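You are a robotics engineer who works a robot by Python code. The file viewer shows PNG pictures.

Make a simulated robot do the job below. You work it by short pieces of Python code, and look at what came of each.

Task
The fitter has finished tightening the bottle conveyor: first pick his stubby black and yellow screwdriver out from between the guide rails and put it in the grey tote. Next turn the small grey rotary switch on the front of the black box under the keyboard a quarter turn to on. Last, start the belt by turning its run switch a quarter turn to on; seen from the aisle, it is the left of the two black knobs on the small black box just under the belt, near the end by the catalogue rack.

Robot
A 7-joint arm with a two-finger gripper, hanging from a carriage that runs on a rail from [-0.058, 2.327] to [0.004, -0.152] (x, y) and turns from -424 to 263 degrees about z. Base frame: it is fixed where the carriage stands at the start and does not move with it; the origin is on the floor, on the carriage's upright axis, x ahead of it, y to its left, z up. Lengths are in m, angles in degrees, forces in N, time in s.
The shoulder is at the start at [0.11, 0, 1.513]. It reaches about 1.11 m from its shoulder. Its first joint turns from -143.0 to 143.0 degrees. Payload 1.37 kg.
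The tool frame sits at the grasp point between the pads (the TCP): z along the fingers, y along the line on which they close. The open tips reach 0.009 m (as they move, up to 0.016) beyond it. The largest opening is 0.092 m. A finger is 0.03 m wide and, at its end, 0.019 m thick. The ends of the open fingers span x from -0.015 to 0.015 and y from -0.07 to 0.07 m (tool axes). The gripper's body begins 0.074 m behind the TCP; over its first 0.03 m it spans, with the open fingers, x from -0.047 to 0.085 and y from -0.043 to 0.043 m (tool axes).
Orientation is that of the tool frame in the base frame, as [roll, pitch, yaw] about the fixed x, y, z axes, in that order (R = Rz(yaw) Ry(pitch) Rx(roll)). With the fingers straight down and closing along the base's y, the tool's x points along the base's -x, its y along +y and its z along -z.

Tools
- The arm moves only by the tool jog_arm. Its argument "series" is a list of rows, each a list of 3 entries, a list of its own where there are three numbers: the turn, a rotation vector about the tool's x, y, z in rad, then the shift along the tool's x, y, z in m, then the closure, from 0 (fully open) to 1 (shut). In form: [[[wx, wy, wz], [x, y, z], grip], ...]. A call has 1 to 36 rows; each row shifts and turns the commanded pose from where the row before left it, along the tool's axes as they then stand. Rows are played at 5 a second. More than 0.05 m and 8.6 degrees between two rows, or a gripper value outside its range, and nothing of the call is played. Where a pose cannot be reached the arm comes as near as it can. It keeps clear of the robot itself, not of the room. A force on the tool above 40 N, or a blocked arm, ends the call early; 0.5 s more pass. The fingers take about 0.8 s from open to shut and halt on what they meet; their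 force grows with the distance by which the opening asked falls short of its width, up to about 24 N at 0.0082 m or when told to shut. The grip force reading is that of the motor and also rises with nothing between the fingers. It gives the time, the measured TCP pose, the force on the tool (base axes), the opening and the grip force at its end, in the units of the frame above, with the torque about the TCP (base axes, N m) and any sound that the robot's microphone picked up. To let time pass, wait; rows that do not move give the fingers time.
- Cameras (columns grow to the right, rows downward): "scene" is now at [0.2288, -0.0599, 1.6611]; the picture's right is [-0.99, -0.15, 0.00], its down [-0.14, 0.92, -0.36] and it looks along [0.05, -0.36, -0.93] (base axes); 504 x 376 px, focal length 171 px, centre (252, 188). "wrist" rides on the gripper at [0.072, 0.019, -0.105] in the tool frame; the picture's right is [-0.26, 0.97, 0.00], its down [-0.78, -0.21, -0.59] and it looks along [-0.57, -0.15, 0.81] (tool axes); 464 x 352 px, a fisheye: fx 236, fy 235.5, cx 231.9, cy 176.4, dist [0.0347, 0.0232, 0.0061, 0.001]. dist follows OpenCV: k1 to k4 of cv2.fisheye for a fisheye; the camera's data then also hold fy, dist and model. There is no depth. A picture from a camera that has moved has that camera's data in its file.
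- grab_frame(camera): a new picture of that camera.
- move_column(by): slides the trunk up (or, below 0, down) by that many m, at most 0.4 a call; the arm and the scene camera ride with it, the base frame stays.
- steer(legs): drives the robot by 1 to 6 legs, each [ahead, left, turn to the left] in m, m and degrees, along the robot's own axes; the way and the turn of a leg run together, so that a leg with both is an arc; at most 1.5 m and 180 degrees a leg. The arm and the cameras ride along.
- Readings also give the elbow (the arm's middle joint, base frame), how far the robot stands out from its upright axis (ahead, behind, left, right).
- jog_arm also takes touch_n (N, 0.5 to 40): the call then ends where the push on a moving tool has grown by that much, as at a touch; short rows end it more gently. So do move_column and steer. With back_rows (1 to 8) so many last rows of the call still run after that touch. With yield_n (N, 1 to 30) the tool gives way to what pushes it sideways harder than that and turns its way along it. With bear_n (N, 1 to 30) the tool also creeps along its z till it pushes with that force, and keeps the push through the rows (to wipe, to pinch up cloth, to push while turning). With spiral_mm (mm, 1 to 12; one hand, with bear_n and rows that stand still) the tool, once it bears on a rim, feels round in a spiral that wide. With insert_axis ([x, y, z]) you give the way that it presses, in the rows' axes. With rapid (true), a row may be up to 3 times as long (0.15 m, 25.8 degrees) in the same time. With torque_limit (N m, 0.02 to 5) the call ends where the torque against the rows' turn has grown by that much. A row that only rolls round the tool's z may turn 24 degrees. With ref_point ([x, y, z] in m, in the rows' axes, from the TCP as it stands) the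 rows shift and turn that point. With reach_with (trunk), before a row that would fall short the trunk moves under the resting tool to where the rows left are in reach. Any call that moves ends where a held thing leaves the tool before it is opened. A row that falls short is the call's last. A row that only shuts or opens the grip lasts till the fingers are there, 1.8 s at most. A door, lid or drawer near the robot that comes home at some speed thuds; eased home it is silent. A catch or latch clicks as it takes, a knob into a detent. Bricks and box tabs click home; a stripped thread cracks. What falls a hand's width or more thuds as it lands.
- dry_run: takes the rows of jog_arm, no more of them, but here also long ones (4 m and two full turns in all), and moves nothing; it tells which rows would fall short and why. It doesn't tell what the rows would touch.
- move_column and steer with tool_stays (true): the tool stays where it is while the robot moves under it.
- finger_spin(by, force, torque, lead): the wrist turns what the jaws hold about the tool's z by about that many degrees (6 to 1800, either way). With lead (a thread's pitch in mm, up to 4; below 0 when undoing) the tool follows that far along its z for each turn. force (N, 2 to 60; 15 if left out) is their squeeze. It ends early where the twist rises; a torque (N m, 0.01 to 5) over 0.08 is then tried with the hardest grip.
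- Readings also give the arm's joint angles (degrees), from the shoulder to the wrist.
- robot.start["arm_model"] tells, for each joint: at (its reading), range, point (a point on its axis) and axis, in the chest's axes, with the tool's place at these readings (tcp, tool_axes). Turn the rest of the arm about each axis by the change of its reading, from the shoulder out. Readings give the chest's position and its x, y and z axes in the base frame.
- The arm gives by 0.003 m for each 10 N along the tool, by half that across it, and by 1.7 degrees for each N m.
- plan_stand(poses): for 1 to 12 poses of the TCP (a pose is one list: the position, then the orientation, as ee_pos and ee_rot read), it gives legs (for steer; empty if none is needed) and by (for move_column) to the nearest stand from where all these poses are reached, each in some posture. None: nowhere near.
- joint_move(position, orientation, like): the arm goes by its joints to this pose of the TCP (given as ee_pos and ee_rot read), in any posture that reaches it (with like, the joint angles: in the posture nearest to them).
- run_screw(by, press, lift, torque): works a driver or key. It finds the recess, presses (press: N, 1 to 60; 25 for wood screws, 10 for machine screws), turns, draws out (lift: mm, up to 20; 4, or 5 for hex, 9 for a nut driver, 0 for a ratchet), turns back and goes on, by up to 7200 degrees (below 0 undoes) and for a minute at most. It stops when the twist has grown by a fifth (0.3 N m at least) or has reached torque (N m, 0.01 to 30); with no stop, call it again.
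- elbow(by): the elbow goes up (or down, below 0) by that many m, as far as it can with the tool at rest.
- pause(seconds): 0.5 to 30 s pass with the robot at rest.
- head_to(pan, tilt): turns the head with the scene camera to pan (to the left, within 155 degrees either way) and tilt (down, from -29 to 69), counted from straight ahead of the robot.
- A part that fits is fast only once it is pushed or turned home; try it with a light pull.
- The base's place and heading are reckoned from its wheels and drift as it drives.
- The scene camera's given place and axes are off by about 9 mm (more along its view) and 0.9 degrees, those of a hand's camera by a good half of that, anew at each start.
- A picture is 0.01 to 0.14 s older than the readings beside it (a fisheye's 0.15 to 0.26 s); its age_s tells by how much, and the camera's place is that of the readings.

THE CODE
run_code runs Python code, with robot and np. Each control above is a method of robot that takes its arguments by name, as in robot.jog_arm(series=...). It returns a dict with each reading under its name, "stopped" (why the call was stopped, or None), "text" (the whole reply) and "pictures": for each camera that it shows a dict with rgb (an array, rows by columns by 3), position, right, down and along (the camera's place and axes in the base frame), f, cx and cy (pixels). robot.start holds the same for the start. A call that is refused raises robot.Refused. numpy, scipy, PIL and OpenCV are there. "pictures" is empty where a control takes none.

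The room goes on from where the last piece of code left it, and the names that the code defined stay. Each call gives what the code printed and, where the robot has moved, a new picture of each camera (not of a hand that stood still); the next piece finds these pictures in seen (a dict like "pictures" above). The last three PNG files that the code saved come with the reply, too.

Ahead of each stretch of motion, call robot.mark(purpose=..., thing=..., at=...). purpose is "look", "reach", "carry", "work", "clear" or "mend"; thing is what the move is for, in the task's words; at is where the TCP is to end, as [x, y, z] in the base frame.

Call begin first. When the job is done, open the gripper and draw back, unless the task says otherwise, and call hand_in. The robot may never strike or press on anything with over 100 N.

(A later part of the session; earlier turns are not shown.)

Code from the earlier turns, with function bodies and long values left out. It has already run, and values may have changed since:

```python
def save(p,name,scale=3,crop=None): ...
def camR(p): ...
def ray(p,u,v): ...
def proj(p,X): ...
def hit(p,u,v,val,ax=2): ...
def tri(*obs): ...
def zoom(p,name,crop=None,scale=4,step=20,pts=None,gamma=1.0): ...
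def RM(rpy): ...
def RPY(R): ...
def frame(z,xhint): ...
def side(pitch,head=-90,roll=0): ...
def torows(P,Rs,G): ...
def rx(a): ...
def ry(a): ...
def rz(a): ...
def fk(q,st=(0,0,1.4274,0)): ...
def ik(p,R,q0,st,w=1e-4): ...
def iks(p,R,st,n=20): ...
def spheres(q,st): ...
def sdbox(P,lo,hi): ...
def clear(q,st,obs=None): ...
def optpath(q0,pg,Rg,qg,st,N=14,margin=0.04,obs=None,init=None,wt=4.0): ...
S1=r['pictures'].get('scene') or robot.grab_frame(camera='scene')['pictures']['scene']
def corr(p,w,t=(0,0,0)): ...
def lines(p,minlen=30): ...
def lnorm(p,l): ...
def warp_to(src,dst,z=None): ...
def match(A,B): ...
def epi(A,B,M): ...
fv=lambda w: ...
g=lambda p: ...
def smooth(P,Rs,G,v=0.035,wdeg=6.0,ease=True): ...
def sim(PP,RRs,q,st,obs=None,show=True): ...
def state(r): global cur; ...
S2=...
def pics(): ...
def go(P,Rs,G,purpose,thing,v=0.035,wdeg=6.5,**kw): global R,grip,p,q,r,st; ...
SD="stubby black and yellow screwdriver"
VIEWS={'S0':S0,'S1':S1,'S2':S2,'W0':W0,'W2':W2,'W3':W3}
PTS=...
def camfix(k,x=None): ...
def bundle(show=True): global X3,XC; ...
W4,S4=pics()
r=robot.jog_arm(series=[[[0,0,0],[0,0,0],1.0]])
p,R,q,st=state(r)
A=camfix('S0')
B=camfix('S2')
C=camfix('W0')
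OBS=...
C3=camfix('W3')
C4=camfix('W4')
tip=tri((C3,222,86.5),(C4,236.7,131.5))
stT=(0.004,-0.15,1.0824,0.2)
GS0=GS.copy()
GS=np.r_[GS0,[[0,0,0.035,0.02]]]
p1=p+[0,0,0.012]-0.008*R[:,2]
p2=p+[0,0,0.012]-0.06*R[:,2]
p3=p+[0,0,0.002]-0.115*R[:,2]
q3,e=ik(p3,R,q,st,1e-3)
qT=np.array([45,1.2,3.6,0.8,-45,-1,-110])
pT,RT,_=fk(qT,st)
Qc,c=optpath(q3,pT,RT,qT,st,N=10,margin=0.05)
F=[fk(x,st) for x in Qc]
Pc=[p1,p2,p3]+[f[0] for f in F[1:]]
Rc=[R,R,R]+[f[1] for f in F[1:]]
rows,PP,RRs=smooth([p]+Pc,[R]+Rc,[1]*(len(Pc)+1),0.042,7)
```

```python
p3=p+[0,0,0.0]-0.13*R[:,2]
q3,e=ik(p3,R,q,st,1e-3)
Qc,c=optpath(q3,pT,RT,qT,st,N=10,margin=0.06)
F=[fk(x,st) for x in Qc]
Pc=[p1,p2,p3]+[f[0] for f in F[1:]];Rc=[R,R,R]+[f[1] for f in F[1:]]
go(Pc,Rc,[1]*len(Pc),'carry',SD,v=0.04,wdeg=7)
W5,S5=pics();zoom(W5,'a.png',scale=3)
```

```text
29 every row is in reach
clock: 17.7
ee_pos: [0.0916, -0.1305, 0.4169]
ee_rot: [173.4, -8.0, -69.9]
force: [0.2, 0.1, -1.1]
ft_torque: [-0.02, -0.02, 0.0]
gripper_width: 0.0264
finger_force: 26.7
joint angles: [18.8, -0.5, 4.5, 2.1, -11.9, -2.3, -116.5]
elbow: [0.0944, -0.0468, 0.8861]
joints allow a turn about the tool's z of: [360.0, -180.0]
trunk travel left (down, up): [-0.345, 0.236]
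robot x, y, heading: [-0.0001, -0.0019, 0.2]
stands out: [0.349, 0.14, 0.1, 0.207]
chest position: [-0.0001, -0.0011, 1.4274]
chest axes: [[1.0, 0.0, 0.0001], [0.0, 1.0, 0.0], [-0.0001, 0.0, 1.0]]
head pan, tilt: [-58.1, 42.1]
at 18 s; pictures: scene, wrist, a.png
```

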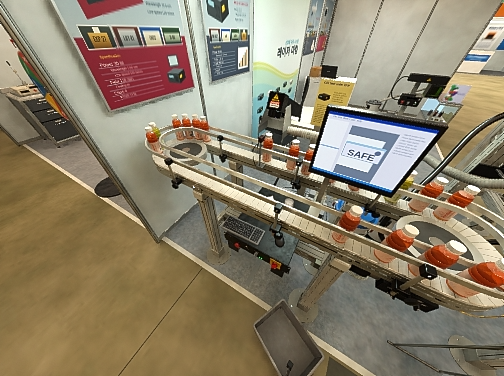

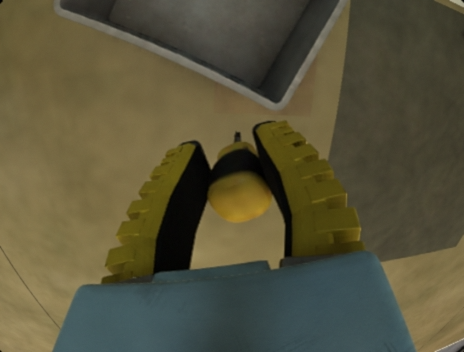

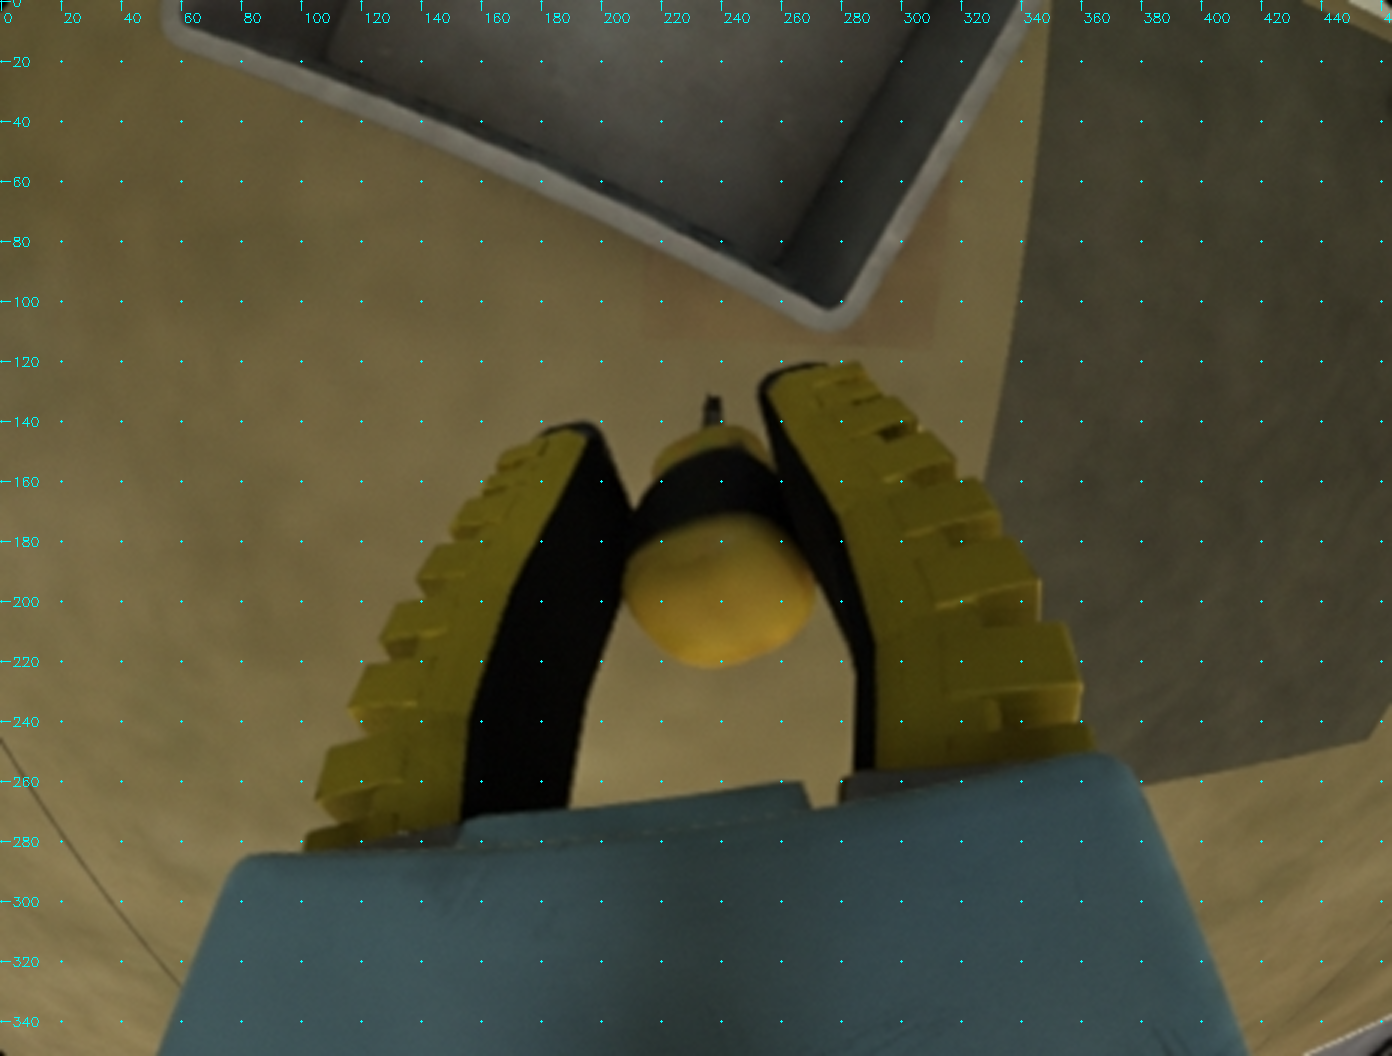

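```python
VIEWS['W5']=W5;VIEWS['S5']=S5
PTS['tote1']['W5']=(56,12);PTS['tote2']={'W5':(277,109),'W0':(349,34)}
bundle(['tote1','tote2'])
robot.mark(purpose='carry',thing=SD,at=(p+[0.004,-0.149,0]).tolist())
r=robot.steer(legs=[[0.003,-0.149,0]]);print(r['text']);p,R,q,st=state(r)
W6,S6=pics();zoom(W6,'a.png',scale=3);zoom(S6,'b.png',scale=3)
```

```text
scene [-0.7986  1.1058 -0.3184] [-0.0007  0.0039 -0.0146] wrist [-1.2741 -0.5234  0.0962] [0.0031 0.0006 0.0007] sd [0.1955 0.2194 0.1711] [0.0024 0.0021 0.0018]
tote1 [ 0.3531 -0.2716  0.1736] [0.005 0.002 0.008] {'W0': [0.5, -0.3], 'S0': [-0.5, 1.3], 'S1': [-1.6, 0.0], 'W5': [0.1, -0.4]}
tote2 [ 0.0017 -0.1165  0.167 ] [0.003 0.003 0.011] {'W5': [0.1, 0.2], 'W0': [-0.5, 0.3]}
clock: 19.4
ee_pos: [0.0952, -0.279, 0.4163]
ee_rot: [173.4, -8.1, -69.8]
force: [-0.4, -0.9, -1.3]
ft_torque: [0.0, 0.0, 0.0]
gripper_width: 0.0264
finger_force: 25.9
joint angles: [18.8, -0.6, 4.5, 2.1, -11.9, -2.4, -116.5]
elbow: [0.0989, -0.1939, 0.8867]
trunk travel left (down, up): [-0.345, 0.236]
robot x, y, heading: [-0.001, -0.149, -0.1]
stands out: [0.349, 0.14, 0.1, 0.207]
chest position: [0.0031, -0.1483, 1.4279]
chest axes: [[1.0, 0.0, 0.0001], [0.0, 1.0, 0.0001], [-0.0001, -0.0001, 1.0]]
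head pan, tilt: [-58.1, 42.1]
at 19 s; pictures: scene, wrist, a.png, b.png
```

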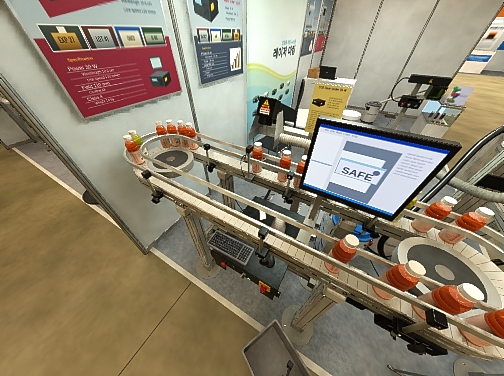

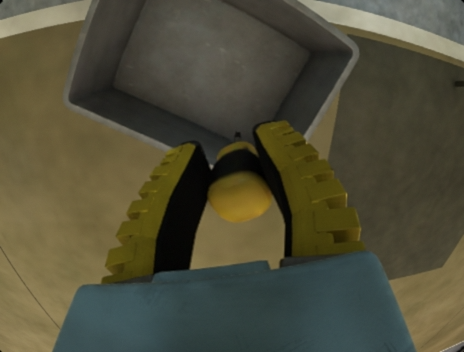

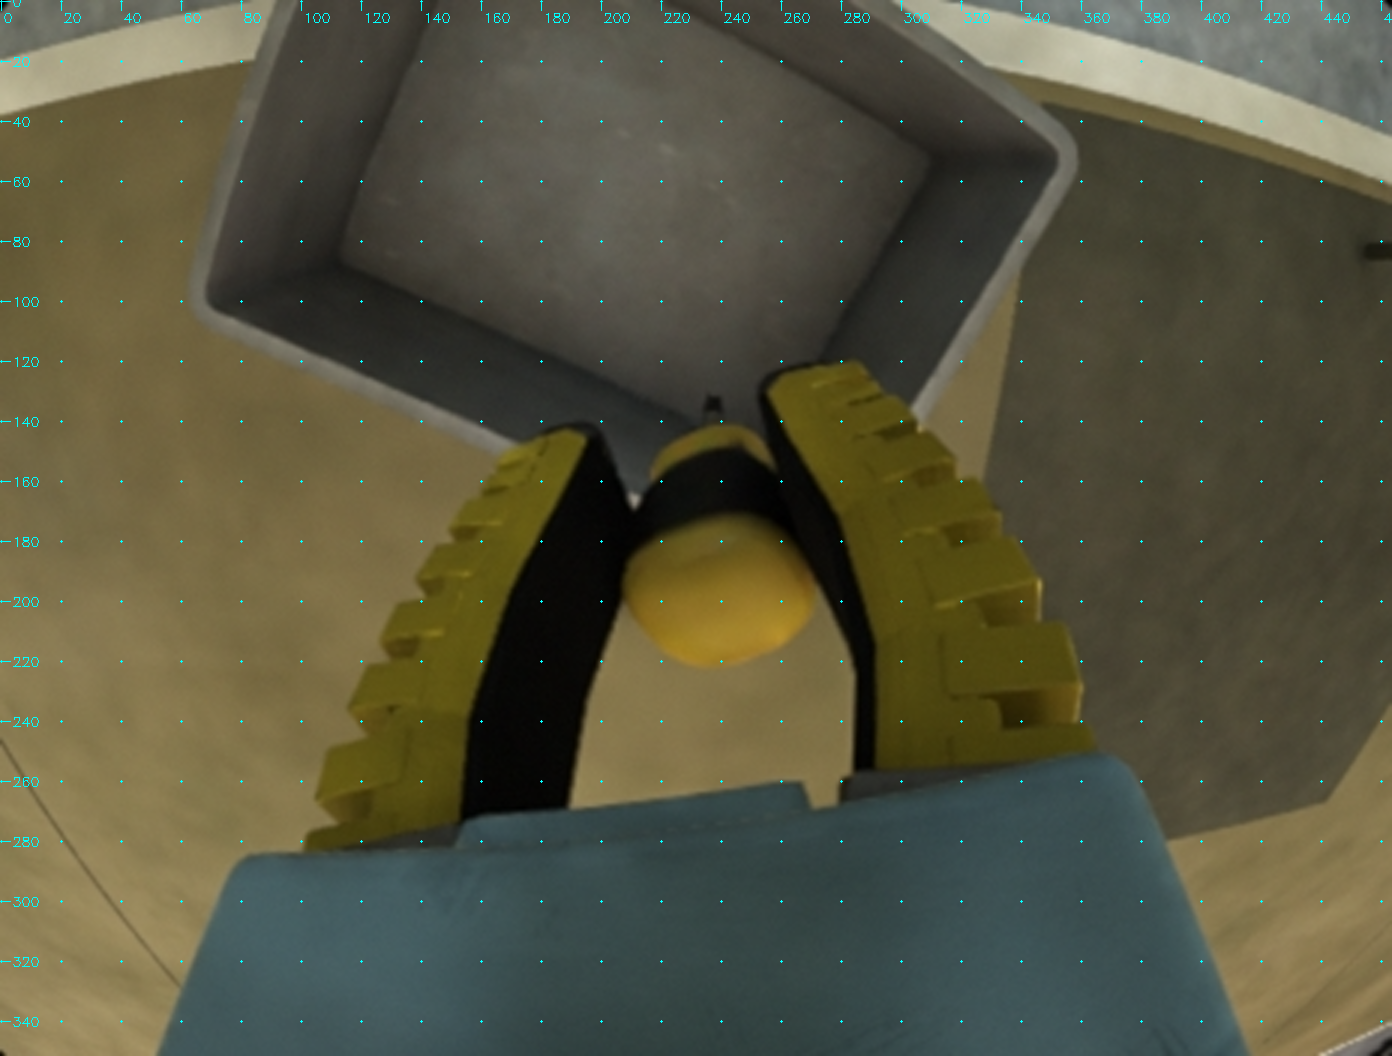

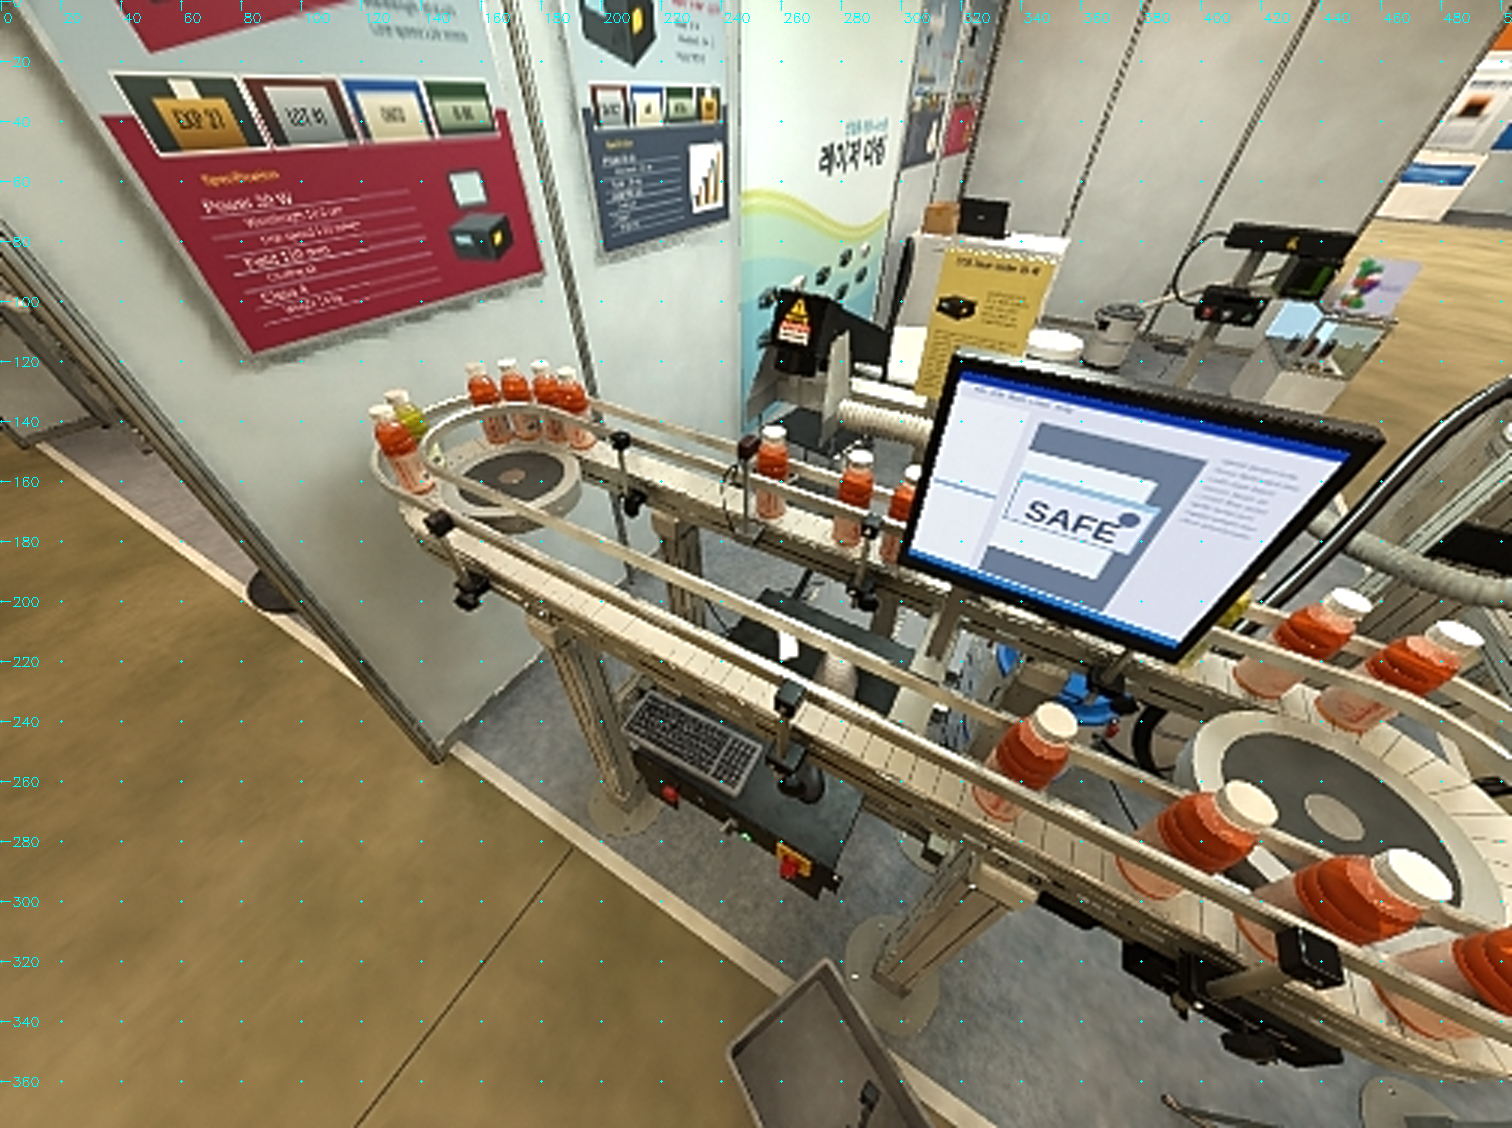

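```python
VIEWS['W6']=W6;VIEWS['S6']=S6
C5=camfix('W5');C6=camfix('W6')
print('rim',tri((C5,56,12),(C6,64,103)),'floor',tri((C5,108,21),(C6,113,87)))
a=hit(C6,72,103,0.17);b=hit(C6,211,164,0.17);n=np.array([(b-a)[1],-(b-a)[0],0]);n/=np.linalg.norm(n);n*=np.sign(n@(p-a));print(a,b,n)
print('floor edge',n@(hit(C6,113,87,0.005)-a),n@(hit(C6,225,137,0.005)-a))
for c in ([-0.047,0.043,-0.1],[-0.047,-0.043,-0.1],[-0.015,0.05,0],[-0.015,-0.05,0]): print(c,n@(p+R@c-a))
print(hit(C6,353,52,0.17),hit(C6,310,52,0.005))
```

```text
rim (array([ 0.3601, -0.2731,  0.1657]), [0.0011, 0.0011]) floor (array([ 0.3404, -0.277 , -0.0003]), [0.0018, 0.0018])
[ 0.3422 -0.2729  0.17  ] [ 0.1051 -0.1668  0.17  ] [-0.4082 -0.9129 -0.    ]
floor edge 0.006902521080316843 0.007808165028339334
[-0.047, 0.043, -0.1] 0.08440695548847839
[-0.047, -0.043, -0.1] 0.025748924999515605
[-0.015, 0.05, 0] 0.12990402166353013
[-0.015, -0.05, 0] 0.061697009467061796
[-0.1117 -0.3766  0.17  ] [-0.1014 -0.3761  0.005 ]
at 19 s; pictures: none, as the robot has not moved
```

```python
robot.mark(purpose='carry',thing=SD,at=(p+[0,0,-0.344]).tolist())
r=robot.move_column(by=-0.344);print(r['text']);p,R,q,st=state(r)
W7,S7=pics();zoom(W7,'a.png',scale=2);zoom(S7,'b.png',scale=3)
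```

```text
clock: 24.2
ee_pos: [0.0951, -0.2778, 0.0736]
ee_rot: [173.5, -7.9, -69.9]
force: [-0.1, -0.3, 0.0]
ft_torque: [-0.02, -0.01, -0.01]
gripper_width: 0.0002
finger_force: 16.5
joint angles: [88.3, 1.3, 0.2, 1.8, -65.9, -1.2, -132.4]
elbow: [0.1142, -0.194, 0.5445]
trunk travel left (down, up): [-0.003, 0.578]
robot x, y, heading: [-0.001, -0.1494, -0.1]
stands out: [0.349, 0.14, 0.1, 0.206]
chest position: [0.0032, -0.1496, 1.0859]
chest axes: [[1.0, 0.0, -0.0001], [0.0, 1.0, 0.0], [0.0001, 0.0, 1.0]]
head pan, tilt: [-58.1, 42.1]
stopped: the held thing left the tool; the commanded pose is now the measured one
at 24 s; pictures: scene, wrist, a.png, b.png
```

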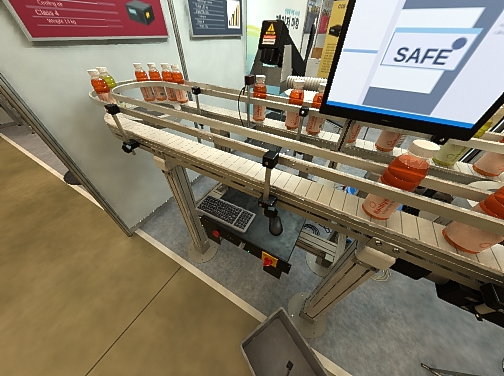

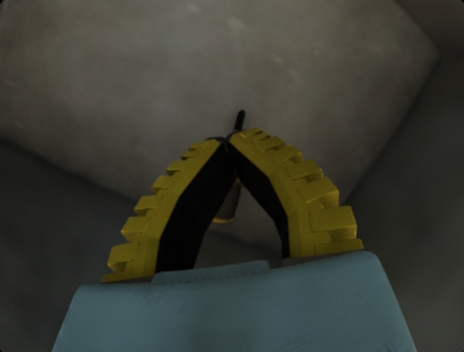

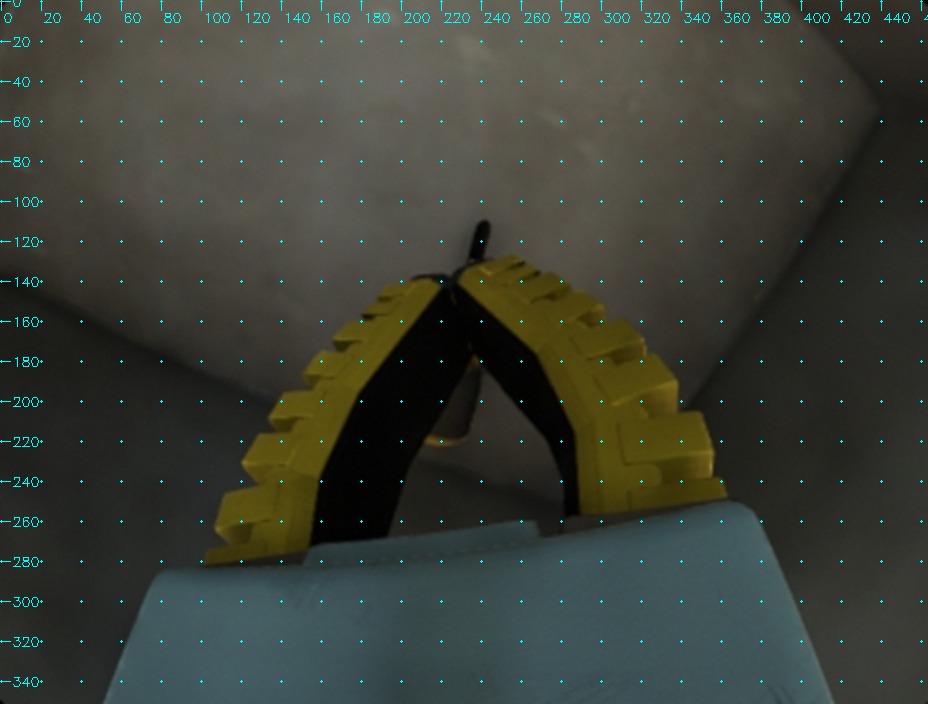

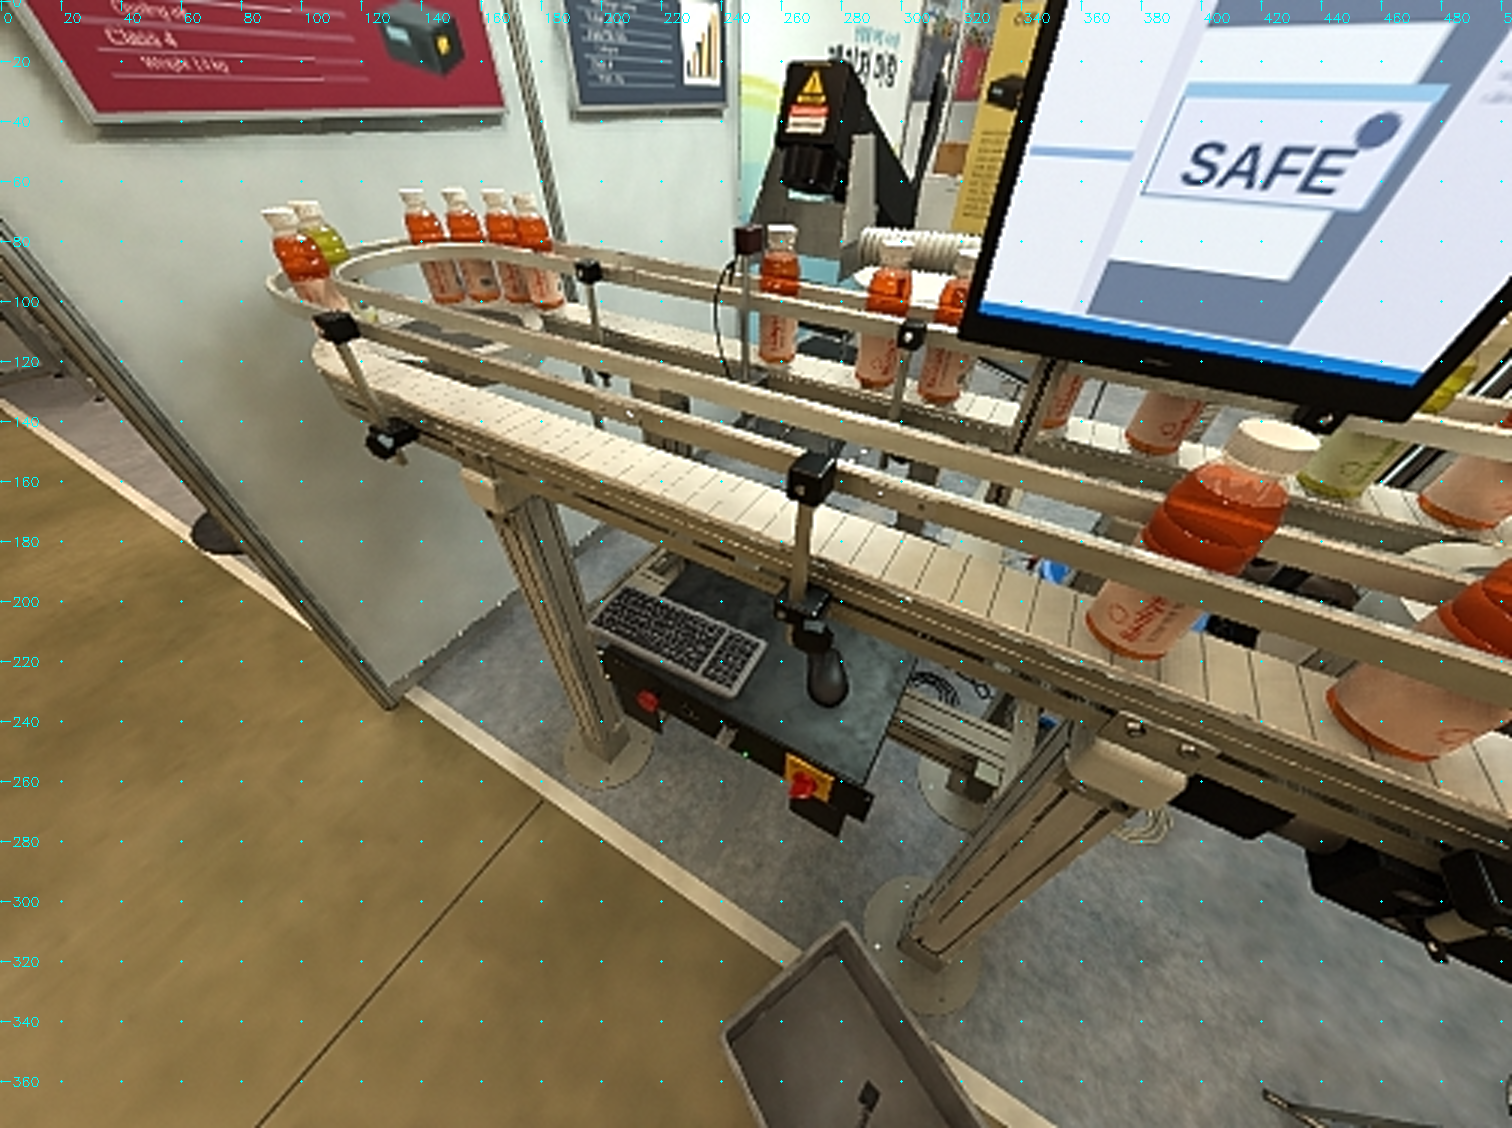

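```python
VIEWS['W7']=W7;VIEWS['S7']=S7
C7=camfix('W7');print('screwdriver',hit(C7,242,110,0.012),hit(C7,222,222,0.018),'floor corner',hit(C7,438,52,0.003))
zoom(S7,'a.png',(190,190,300,285),12,10,gamma=0.6)
zoom(S6,'b.png',(200,220,290,305),12,10,gamma=0.6)
zoom(S7,'c.png',(424,265,504,345),12,10,gamma=0.5)
```

```text
screwdriver [ 0.0827 -0.2978  0.012 ] [ 0.0933 -0.1958  0.018 ] floor corner [-0.1051 -0.3784  0.003 ]
at 24 s; pictures: a.png, b.png, c.png
```

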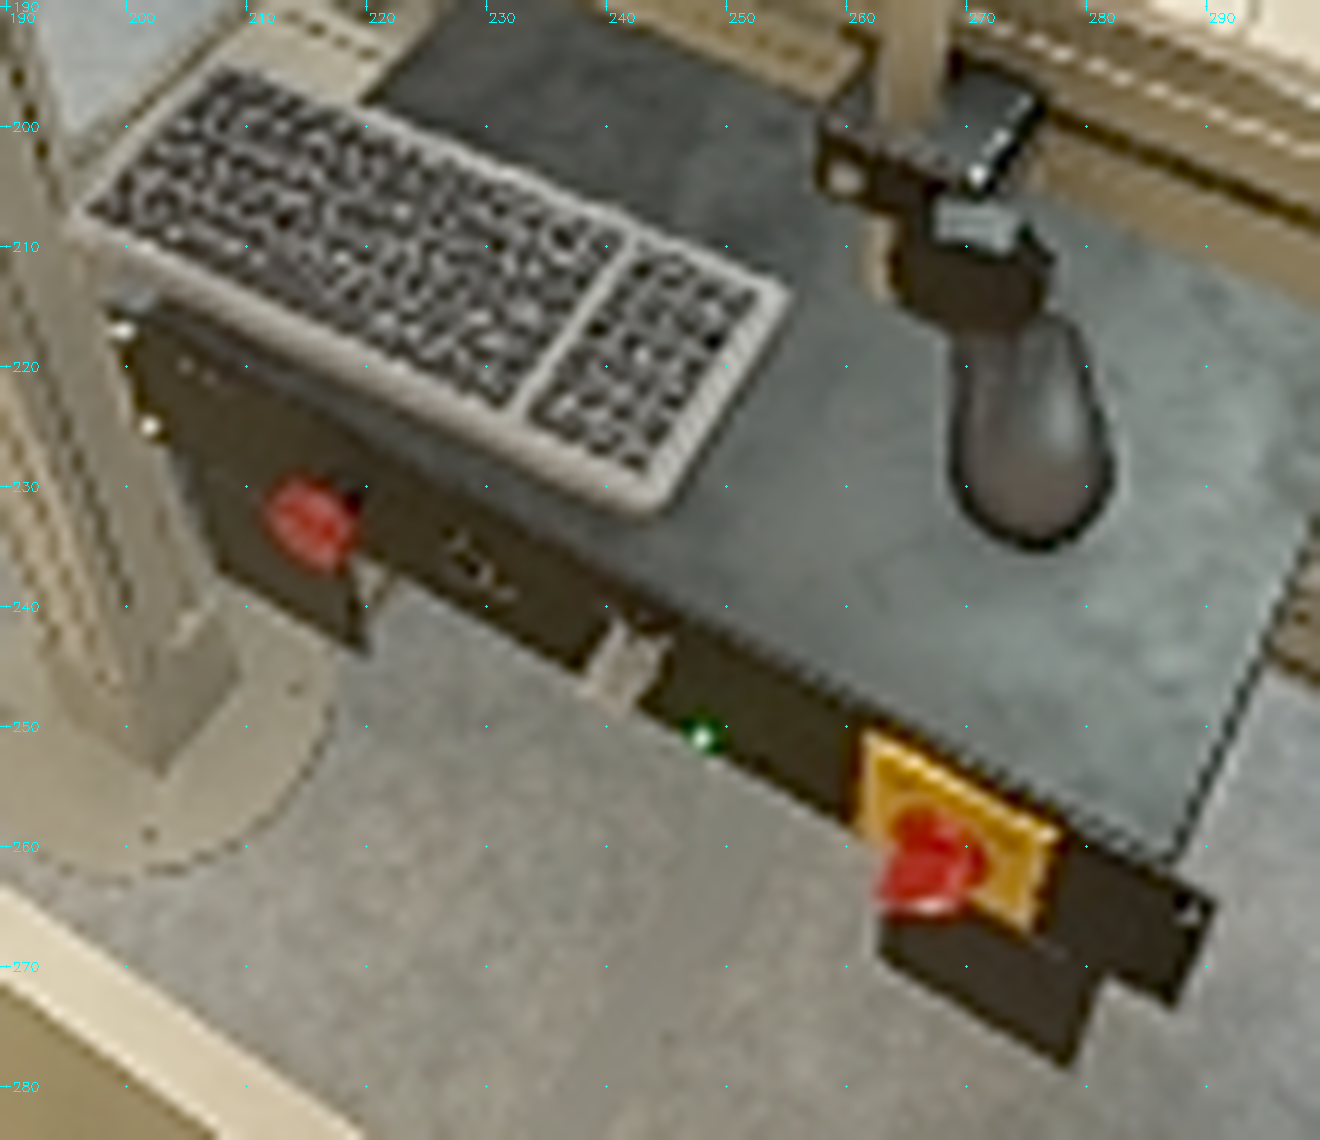

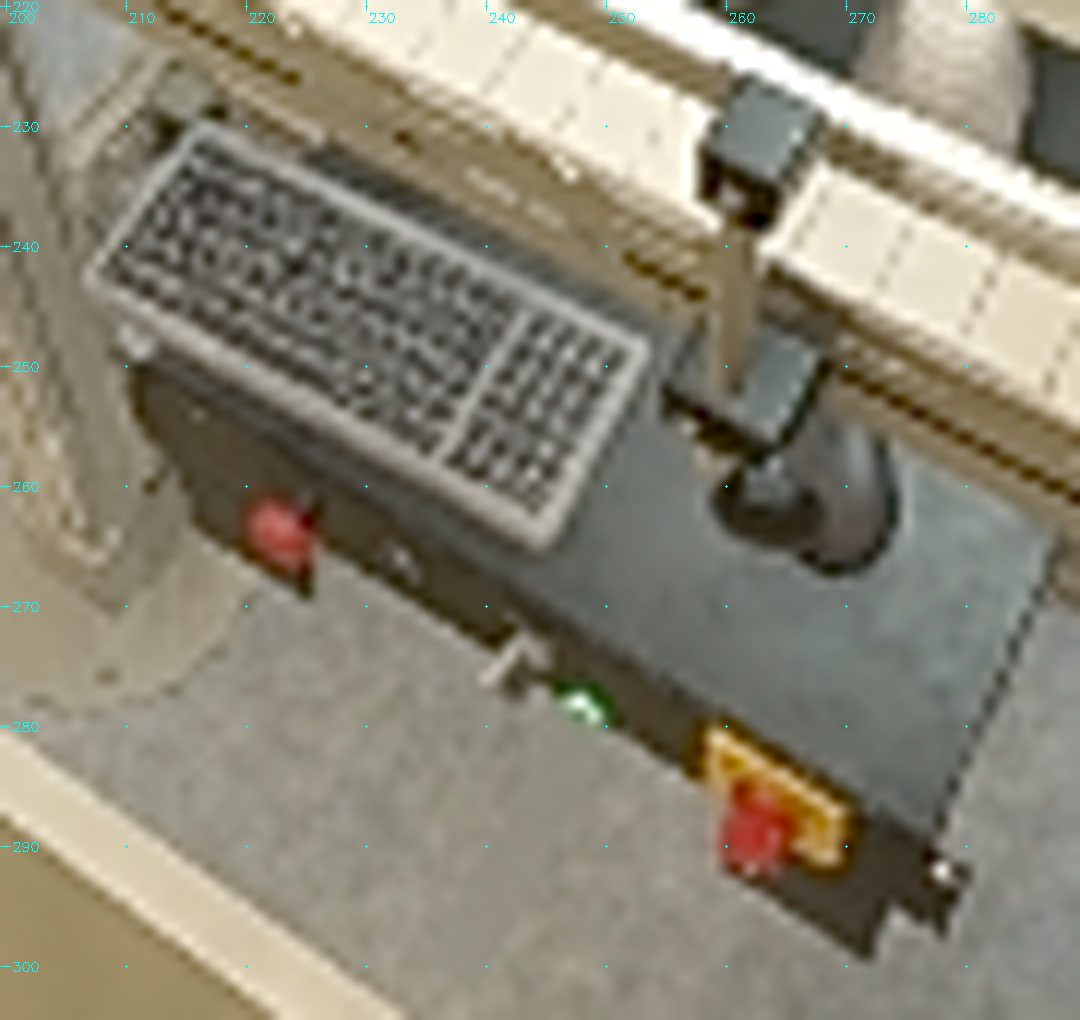

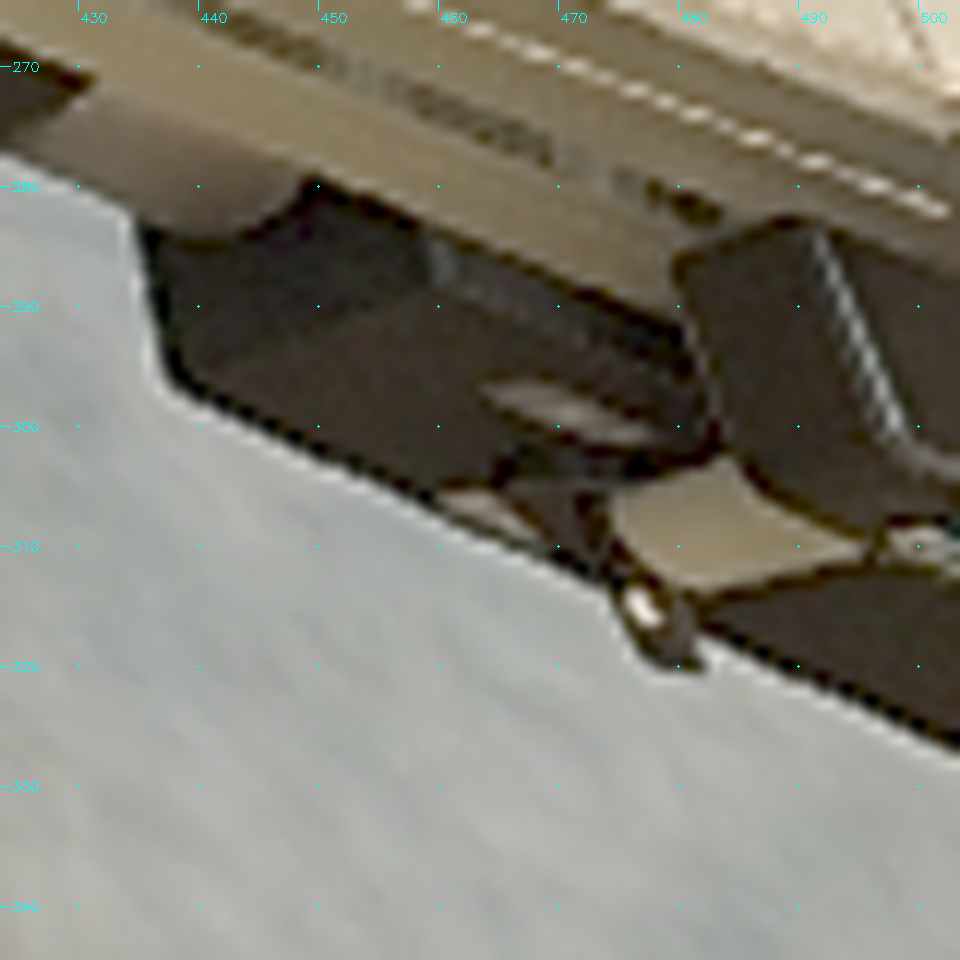

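```python
PTS['kbd'].update(S6=(253.7,248),S7=(255.5,213.6))
PTS['kbdF']={'S1':(257,244),'S6':(244.8,265),'S7':(244,232)}
PTS['red']={'S0':(198.3,168),'S1':(236.5,244.6),'S6':(222.8,264),'S7':(215.6,233)}
PTS['grey']={'S0':(219.5,169.3),'S1':(255.5,253.5),'S6':(242.7,275),'S7':(241.5,245)}
PTS['yelTL']={'S1':(269.5,257.7),'S6':(258.3,280),'S7':(261.8,250.6)}
PTS['boxTR']={'S1':(287.5,265.5),'S6':(277,289),'S7':(287,261.6)}
PTS['knobL']={'S2':(392.8,297.5),'S7':(479,317),'S6':(394,337.5)}
PTS['sboxBL']={'S2':(375,286.5),'S7':(437.5,296.5),'S6':(373.5,323)}
PTS['farbr'].update(S7=(303.3,112),S6=(290,176.5));PTS['farbr2'].update(S7=(196,90),S6=(206.5,146.3))
PTS['tote1'].update(W6=(64,103),S7=(240,344.5),S6=(241.5,350))
PTS['brscrew']={'S1':(276,210),'S6':(260.5,236),'S7':(266.3,163)}
bundle()
```

```text
scene [-0.7673  1.1149 -0.2537] [-0.0013  0.0044 -0.0159] wrist [-1.265  -0.6666  0.1531] [ 0.0038 -0.0002  0.0008] sd [0.1868 0.2034 0.1609] [0.0024 0.0017 0.0016]
slat1 [ 0.5444 -0.583   1.0218] [0.002 0.005 0.006] {'W2': [0.2, -0.4], 'W3': [-0.2, 0.1]}
slat3 [ 0.4811 -0.5817  1.025 ] [0.002 0.006 0.007] {'W2': [-1.8, -0.0], 'W3': [0.4, 0.1]}
screw1 [ 0.6645 -0.5723  1.1141] [0.002 0.002 0.002] {'W2': [-0.2, 0.9], 'W3': [-0.0, 0.2], 'S0': [0.7, 0.0], 'W4': [0.1, -0.4]}
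screw2 [ 0.6286 -0.5729  1.1141] [0.002 0.002 0.002] {'W2': [0.0, 0.1], 'W3': [-0.1, 1.0], 'S0': [0.4, -0.0], 'W4': [0.0, -0.5]}
kbd [ 0.5113 -0.6697  0.7172] [0.003 0.006 0.01 ] {'W2': [0.0, -0.6], 'S1': [0.1, -0.3], 'S0': [-0.7, 0.7], 'S6': [0.0, 0.8], 'S7': [-0.2, 0.2]}
kbddiv [ 0.5772 -0.664   0.7162] [0.004 0.012 0.025] {'W2': [0.1, -0.7], 'W3': [-0.3, 0.4], 'S1': [0.4, 0.0]}
butt [ 0.5727 -0.5875  1.0367] [0.002 0.003 0.003] {'W2': [-0.3, 0.2], 'W3': [0.2, -0.2], 'S0': [0.4, -0.3], 'S1': [1.0, 0.0], 'W4': [-0.1, 0.1]}
bolt1 [ 0.9837 -0.5658  0.9643] [0.005 0.002 0.003] {'W2': [0.2, 0.3], 'W3': [-0.8, 0.4], 'S0': [0.2, -0.0], 'S1': [-0.1, 0.1], 'W4': [0.4, -1.1]}
bolt2 [ 0.9436 -0.5668  0.9645] [0.004 0.002 0.003] {'W2': [-0.1, -0.1], 'W3': [-0.4, 0.3], 'S0': [0.2, 0.1], 'S1': [0.1, 0.3], 'W4': [0.3, -0.2]}
farbr [ 0.4601 -0.9497  1.1162] [0.002 0.007 0.003] {'W2': [-0.1, -0.1], 'S1': [-0.1, 0.0], 'S0': [0.3, -0.3], 'S7': [0.0, 0.3], 'S6': [-0.3, 0.2]}
farbr2 [ 1.0614 -0.9498  1.1161] [0.007 0.006 0.003] {'W2': [0.3, 1.2], 'W3': [-0.2, -0.5], 'S1': [0.1, -0.1], 'S0': [-0.4, -0.6], 'S7': [0.2, 0.2], 'S6': [0.1, 0.4]}
mon [ 0.3803 -0.8445  1.1637] [0.003 0.007 0.003] {'W2': [0.5, 0.4], 'S1': [-0.5, -0.8], 'S0': [-0.3, -1.3]}
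cap1 [-0.1628 -0.645   1.2089] [0.002 0.003 0.005] {'W0': [0.0, -0.1], 'S2': [-0.2, -0.5]}
cap2 [-0.0406 -0.6425  1.2071] [0.003 0.002 0.002] {'W0': [0.0, -0.1], 'S2': [0.0, -0.5]}
hub [-0.2567 -0.8605  0.9928] [0.004 0.009 0.011] {'W0': [-0.1, 0.2], 'S2': [0.1, 1.7]}
foot [-0.5483 -0.7482  0.0013] [0.016 0.011 0.027] {'W2': [0.0, -0.1], 'S2': [-0.1, -0.1], 'S0': [0.2, 0.4]}
tote1 [ 0.355  -0.2749  0.1716] [0.004 0.002 0.005] {'W0': [0.3, 0.1], 'S0': [-0.5, 0.9], 'S1': [-1.4, -0.7], 'W5': [-0.3, -1.3], 'W6': [1.3, 0.2], 'S7': [-0.6, 0.2], 'S6': [-0.2, 0.4]}
tote2 [ 0.0017 -0.117   0.1655] [0.003 0.003 0.011] {'W5': [0.1, 0.1], 'W0': [-0.4, 0.3]}
kbdF [ 0.5073 -0.5637  0.7051] [0.008 0.011 0.024] {'S1': [0.2, 0.4], 'S6': [0.1, -0.2], 'S7': [-0.2, -0.1]}
red [ 0.6352 -0.5148  0.6556] [0.01  0.009 0.022] {'S0': [-0.2, 0.0], 'S1': [0.0, -0.0], 'S6': [0.1, 0.1], 'S7': [0.0, -0.0]}
grey [ 0.4939 -0.5227  0.6666] [0.007 0.01  0.025] {'S0': [-0.3, -0.1], 'S1': [0.0, 0.1], 'S6': [0.3, 0.0], 'S7': [-0.1, 0.1]}
yelTL [ 0.405  -0.5449  0.6703] [0.006 0.012 0.027] {'S1': [0.2, -0.1], 'S6': [0.1, -0.0], 'S7': [-0.2, 0.1]}
boxTR [ 0.2941 -0.5595  0.6674] [0.003 0.013 0.029] {'S1': [-0.2, -0.2], 'S6': [0.3, 0.1], 'S7': [-0.1, 0.0]}
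knobL [-0.1465 -0.5678  0.8817] [0.005 0.004 0.006] {'S2': [0.1, -0.2], 'S7': [-0.0, 0.1], 'S6': [-0.0, -0.1]}
sboxBL [-0.0896 -0.5902  0.8541] [0.006 0.006 0.009] {'S2': [-0.1, 0.3], 'S7': [0.2, 0.2], 'S6': [-0.1, -0.7]}
brscrew [ 0.4185 -0.5457  1.1152] [0.004 0.005 0.006] {'S1': [-0.2, 0.3], 'S6': [-0.3, -0.2], 'S7': [0.3, -0.1]}
at 24 s; pictures: none, as the robot has not moved
```

```python
HD=-88.57;GS=GS0.copy();GS[:4,1]*=0.65
for cz in (1.25,1.29):
    stx=(0.003,-0.1495,cz,0)
    print(cz,'grey');print(np.round(iks([0.497,-0.528,0.655],side(0,HD),stx,12)))
    print('run');print(np.round(iks([-0.147,-0.57,0.88],side(0,HD),stx,14)))
    print('run pre');print(np.round(iks([-0.147,-0.46,0.86],side(0,HD),stx,14)))
```

```text
1.25 grey
[[ -93.  -11.   25.   10.   27.  -35.  -38.]
 [ -86.   -8.   25.    9. -164.   34.  137.]
 [ -46.   11.   21.   -6.  120.   22.  149.]
 [  -2.    5.    6.   11.   99.   27.  119.]
 [  21.    5.   -4.   11.   73.   25.  121.]
 [  44.    5.  -13.    9.   47.   24.  125.]
 [ 123.   -7.  -22.    3.  -41.   23.  141.]
 [ 134.   -1.  -21.   -8.  146.  -30.  -53.]
 [ 141.   -2.  -19.   -9.  -41.   30.  125.]
 [ 141.   -2.  -19.   -9.  139.  -30.  -55.]]
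run
[[129.  -4.  33.  29. 163.  -6.  80.]
 [130.  -4.  33.  29. -20.   6. -98.]
 [131.  -4.  31.  29. 151.  -7.  89.]
 [141.  -3.  19.  30. 109. -12. 114.]
 [141.  -3.  19.  30. 109. -12. 114.]
 [141.  -3.  19.  30. 109. -12. 114.]]
run pre
[]
1.29 grey
[[-139.  -16.   12.    8. -118.   32.  159.]
 [-139.   -8.   11.   -4.   52.  -27.  -43.]
 [-134.   -8.   12.   -3.   48.  -28.  -42.]
 [ -15.    8.   10.    4.  105.   27.  138.]
 [ -12.    8.    9.    4.  104.   27.  137.]
 [   4.    8.    3.    6.   89.   27.  134.]
 [  16.    8.   -2.    6.   76.   27.  134.]
 [  19.    8.   -3.    6.   73.   27.  134.]
 [  23.   17.   -5.   -9. -108.  -30.  -16.]]
run
[[ 116.   -7.   36.   25. -157.   -7.   43.]
 [ 116.   -7.   36.   25.   23.    7. -137.]
 [ 124.   -5.   30.   26.  164.   -7.   72.]
 [ 141.   -3.   14.   28.  107.  -14.  105.]
 [ 141.   -3.   14.   28.  107.  -14.  105.]]
run pre
[[ 136.   -9.   36.   26.    5.   13. -124.]
 [ 141.   -8.   32.   27.  -11.   13. -114.]]
at 24 s; pictures: none, as the robot has not moved
```

```python
robot.mark(purpose='clear',thing='grey tote',at=(p+[0,0,0.155]).tolist())
r=robot.move_column(by=0.155);print(r['text']);p,R,q,st=state(r)
W8,S8=pics();zoom(W8,'a.png',scale=2,gamma=0.7)
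OBS['tote']=([-0.12,-0.54,0],[0.36,-0.115,0.17]);OBS['box']=([0.26,-1.0,0.55],[0.8,-0.51,0.72])
pv=np.array([0.45,-0.41,0.605]);Rv=side(6,-84)
qv,e=ik(pv,Rv,np.array([40,0,-10,16,-110,-24,-60.]),st);print(qv,e)
Qc,c=optpath(q,pv,Rv,qv,st,N=10,margin=0.05)
F=[fk(x,st) for x in Qc]
Pc=[f[0] for f in F[1:]];Rc=[f[1] for f in F[1:]]
rows,PP,RRs=smooth([p]+Pc,[R]+Rc,[1]*(len(Pc)+1),0.042,7)
print(len(rows),robot.dry_run(series=rows)['text']);sim(PP,RRs,q,st)
```

```text
clock: 26.6
ee_pos: [0.0956, -0.2779, 0.2271]
ee_rot: [173.5, -8.0, -69.9]
force: [0.3, 0.4, 0.2]
ft_torque: [-0.02, 0.0, -0.03]
gripper_width: 0.0002
finger_force: 16.0
joint angles: [82.3, 1.2, 0.7, 1.8, -63.5, -1.2, -128.8]
elbow: [0.1116, -0.191, 0.6977]
trunk travel left (down, up): [-0.158, 0.423]
robot x, y, heading: [-0.001, -0.1493, -0.1]
stands out: [0.349, 0.14, 0.1, 0.205]
chest position: [0.0034, -0.1499, 1.2408]
chest axes: [[1.0, 0.0, 0.0], [0.0, 1.0, 0.0], [0.0, 0.0, 1.0]]
head pan, tilt: [-58.1, 42.1]
[  24.1631   -0.3545  -11.6808   14.3748 -120.3514  -24.4161  -59.8231] 1.584405966415952e-08
16 every row is in reach
[ 0.096 -0.278  0.227] [  82.    1.    1.    2.  -63.   -1. -130.] 0.0 tote 0.04
[ 0.107 -0.285  0.229] [  80.    1.    0.    2.  -67.   -2. -123.] 0.0 tote 0.041
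[ 0.131 -0.299  0.235] [  77.    1.   -1.    3.  -71.   -3. -117.] 0.0 tote 0.046
[ 0.164 -0.316  0.247] [  72.    0.   -3.    5.  -77.   -5. -107.] 0.0 tote 0.057
[ 0.197 -0.332  0.264] [ 67.  -0.  -4.   6. -83.  -8. -98.] 0.0 tote 0.072
[ 0.227 -0.345  0.285] [ 62.  -1.  -6.   7. -88. -10. -90.] 0.0 tote 0.093
[ 0.256 -0.357  0.31 ] [ 57.  -1.  -7.   8. -93. -12. -84.] 0.0 tote 0.117
[ 0.283 -0.367  0.338] [ 53.  -1.  -9.   9. -98. -14. -78.] 0.0 box 0.134
[ 0.308 -0.376  0.367] [  49.   -1.  -10.   10. -102.  -15.  -74.] 0.0 box 0.128
[ 0.331 -0.384  0.398] [  46.   -1.  -11.   11. -106.  -17.  -70.] 0.0 box 0.125
[ 0.353 -0.39   0.431] [  43.   -1.  -11.   11. -110.  -18.  -67.] 0.0 box 0.127
[ 0.374 -0.396  0.464] [  40.   -1.  -12.   12. -114.  -20.  -64.] 0.0 box 0.121
[ 0.394 -0.4    0.498] [  37.   -1.  -13.   12. -117.  -21.  -62.] 0.0 box 0.102
[ 0.413 -0.404  0.532] [  34.   -1.  -13.   13. -120.  -22.  -61.] 0.0 box 0.09
[ 0.432 -0.407  0.568] [  32.   -1.  -13.   13. -123.  -23.  -59.] 0.0 box 0.086
[ 0.444 -0.409  0.592] [  30.   -1.  -13.   14. -125.  -23.  -59.] 0.0 box 0.084
[ 0.45  -0.41   0.605] [  29.   -1.  -13.   14. -126.  -24.  -58.] 0.0 box 0.083
at 27 s; pictures: scene, wrist, a.png
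```

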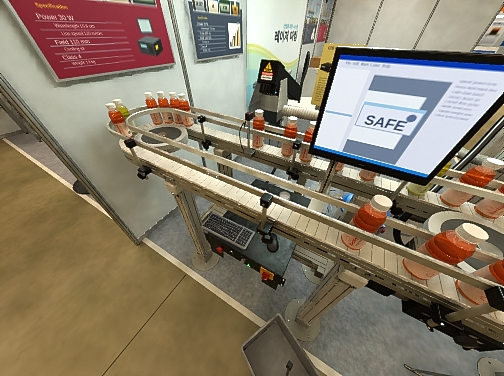

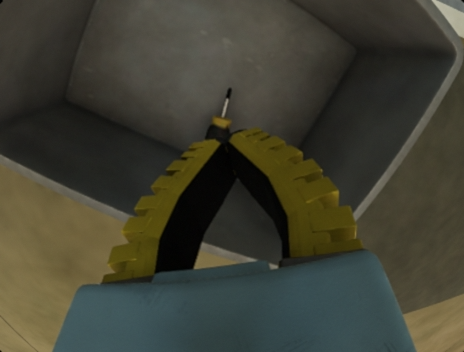

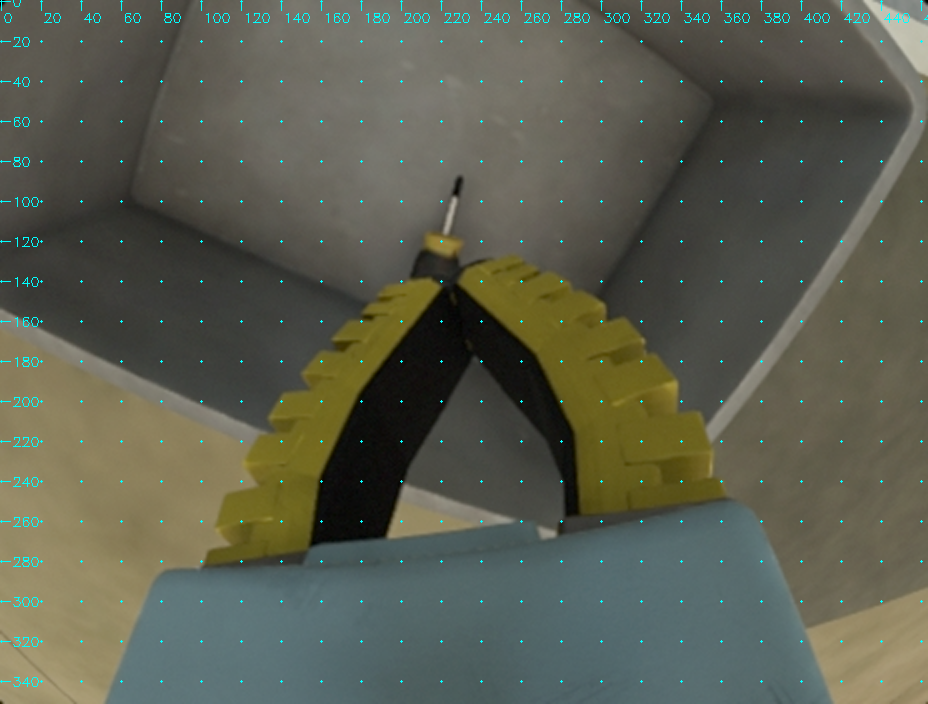

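```python
GSW='small grey rotary switch'
go(Pc,Rc,list(np.interp(np.arange(10),[0,6,9],[0.95,0.55,0.55])),'reach',GSW,v=0.042,wdeg=7)
W9,S9=pics();zoom(W9,'a.png',scale=3,gamma=0.8)
print(proj(camfix(W9),[0.497,-0.528,0.655]))
```

```text
16 every row is in reach
clock: 30.3
ee_pos: [0.4504, -0.4128, 0.605]
ee_rot: [179.5, -83.7, -83.5]
force: [0.0, 0.9, 0.2]
ft_torque: [-0.06, -0.02, -0.02]
gripper_width: 0.0408
finger_force: 2.4
joint angles: [27.0, -0.5, -12.4, 14.3, -123.0, -23.8, -59.5]
elbow: [0.2419, -0.0833, 0.7464]
joints allow a turn about the tool's z of: [230.0, -120.0]
trunk travel left (down, up): [-0.158, 0.423]
robot x, y, heading: [-0.001, -0.1494, -0.1]
stands out: [0.492, 0.14, 0.142, 0.285]
chest position: [0.0035, -0.15, 1.241]
chest axes: [[1.0, 0.0, 0.0001], [0.0, 1.0, 0.0], [-0.0001, 0.0, 1.0]]
head pan, tilt: [-58.1, 42.1]
[175.2918  50.7786]
at 30 s; pictures: scene, wrist, a.png
```

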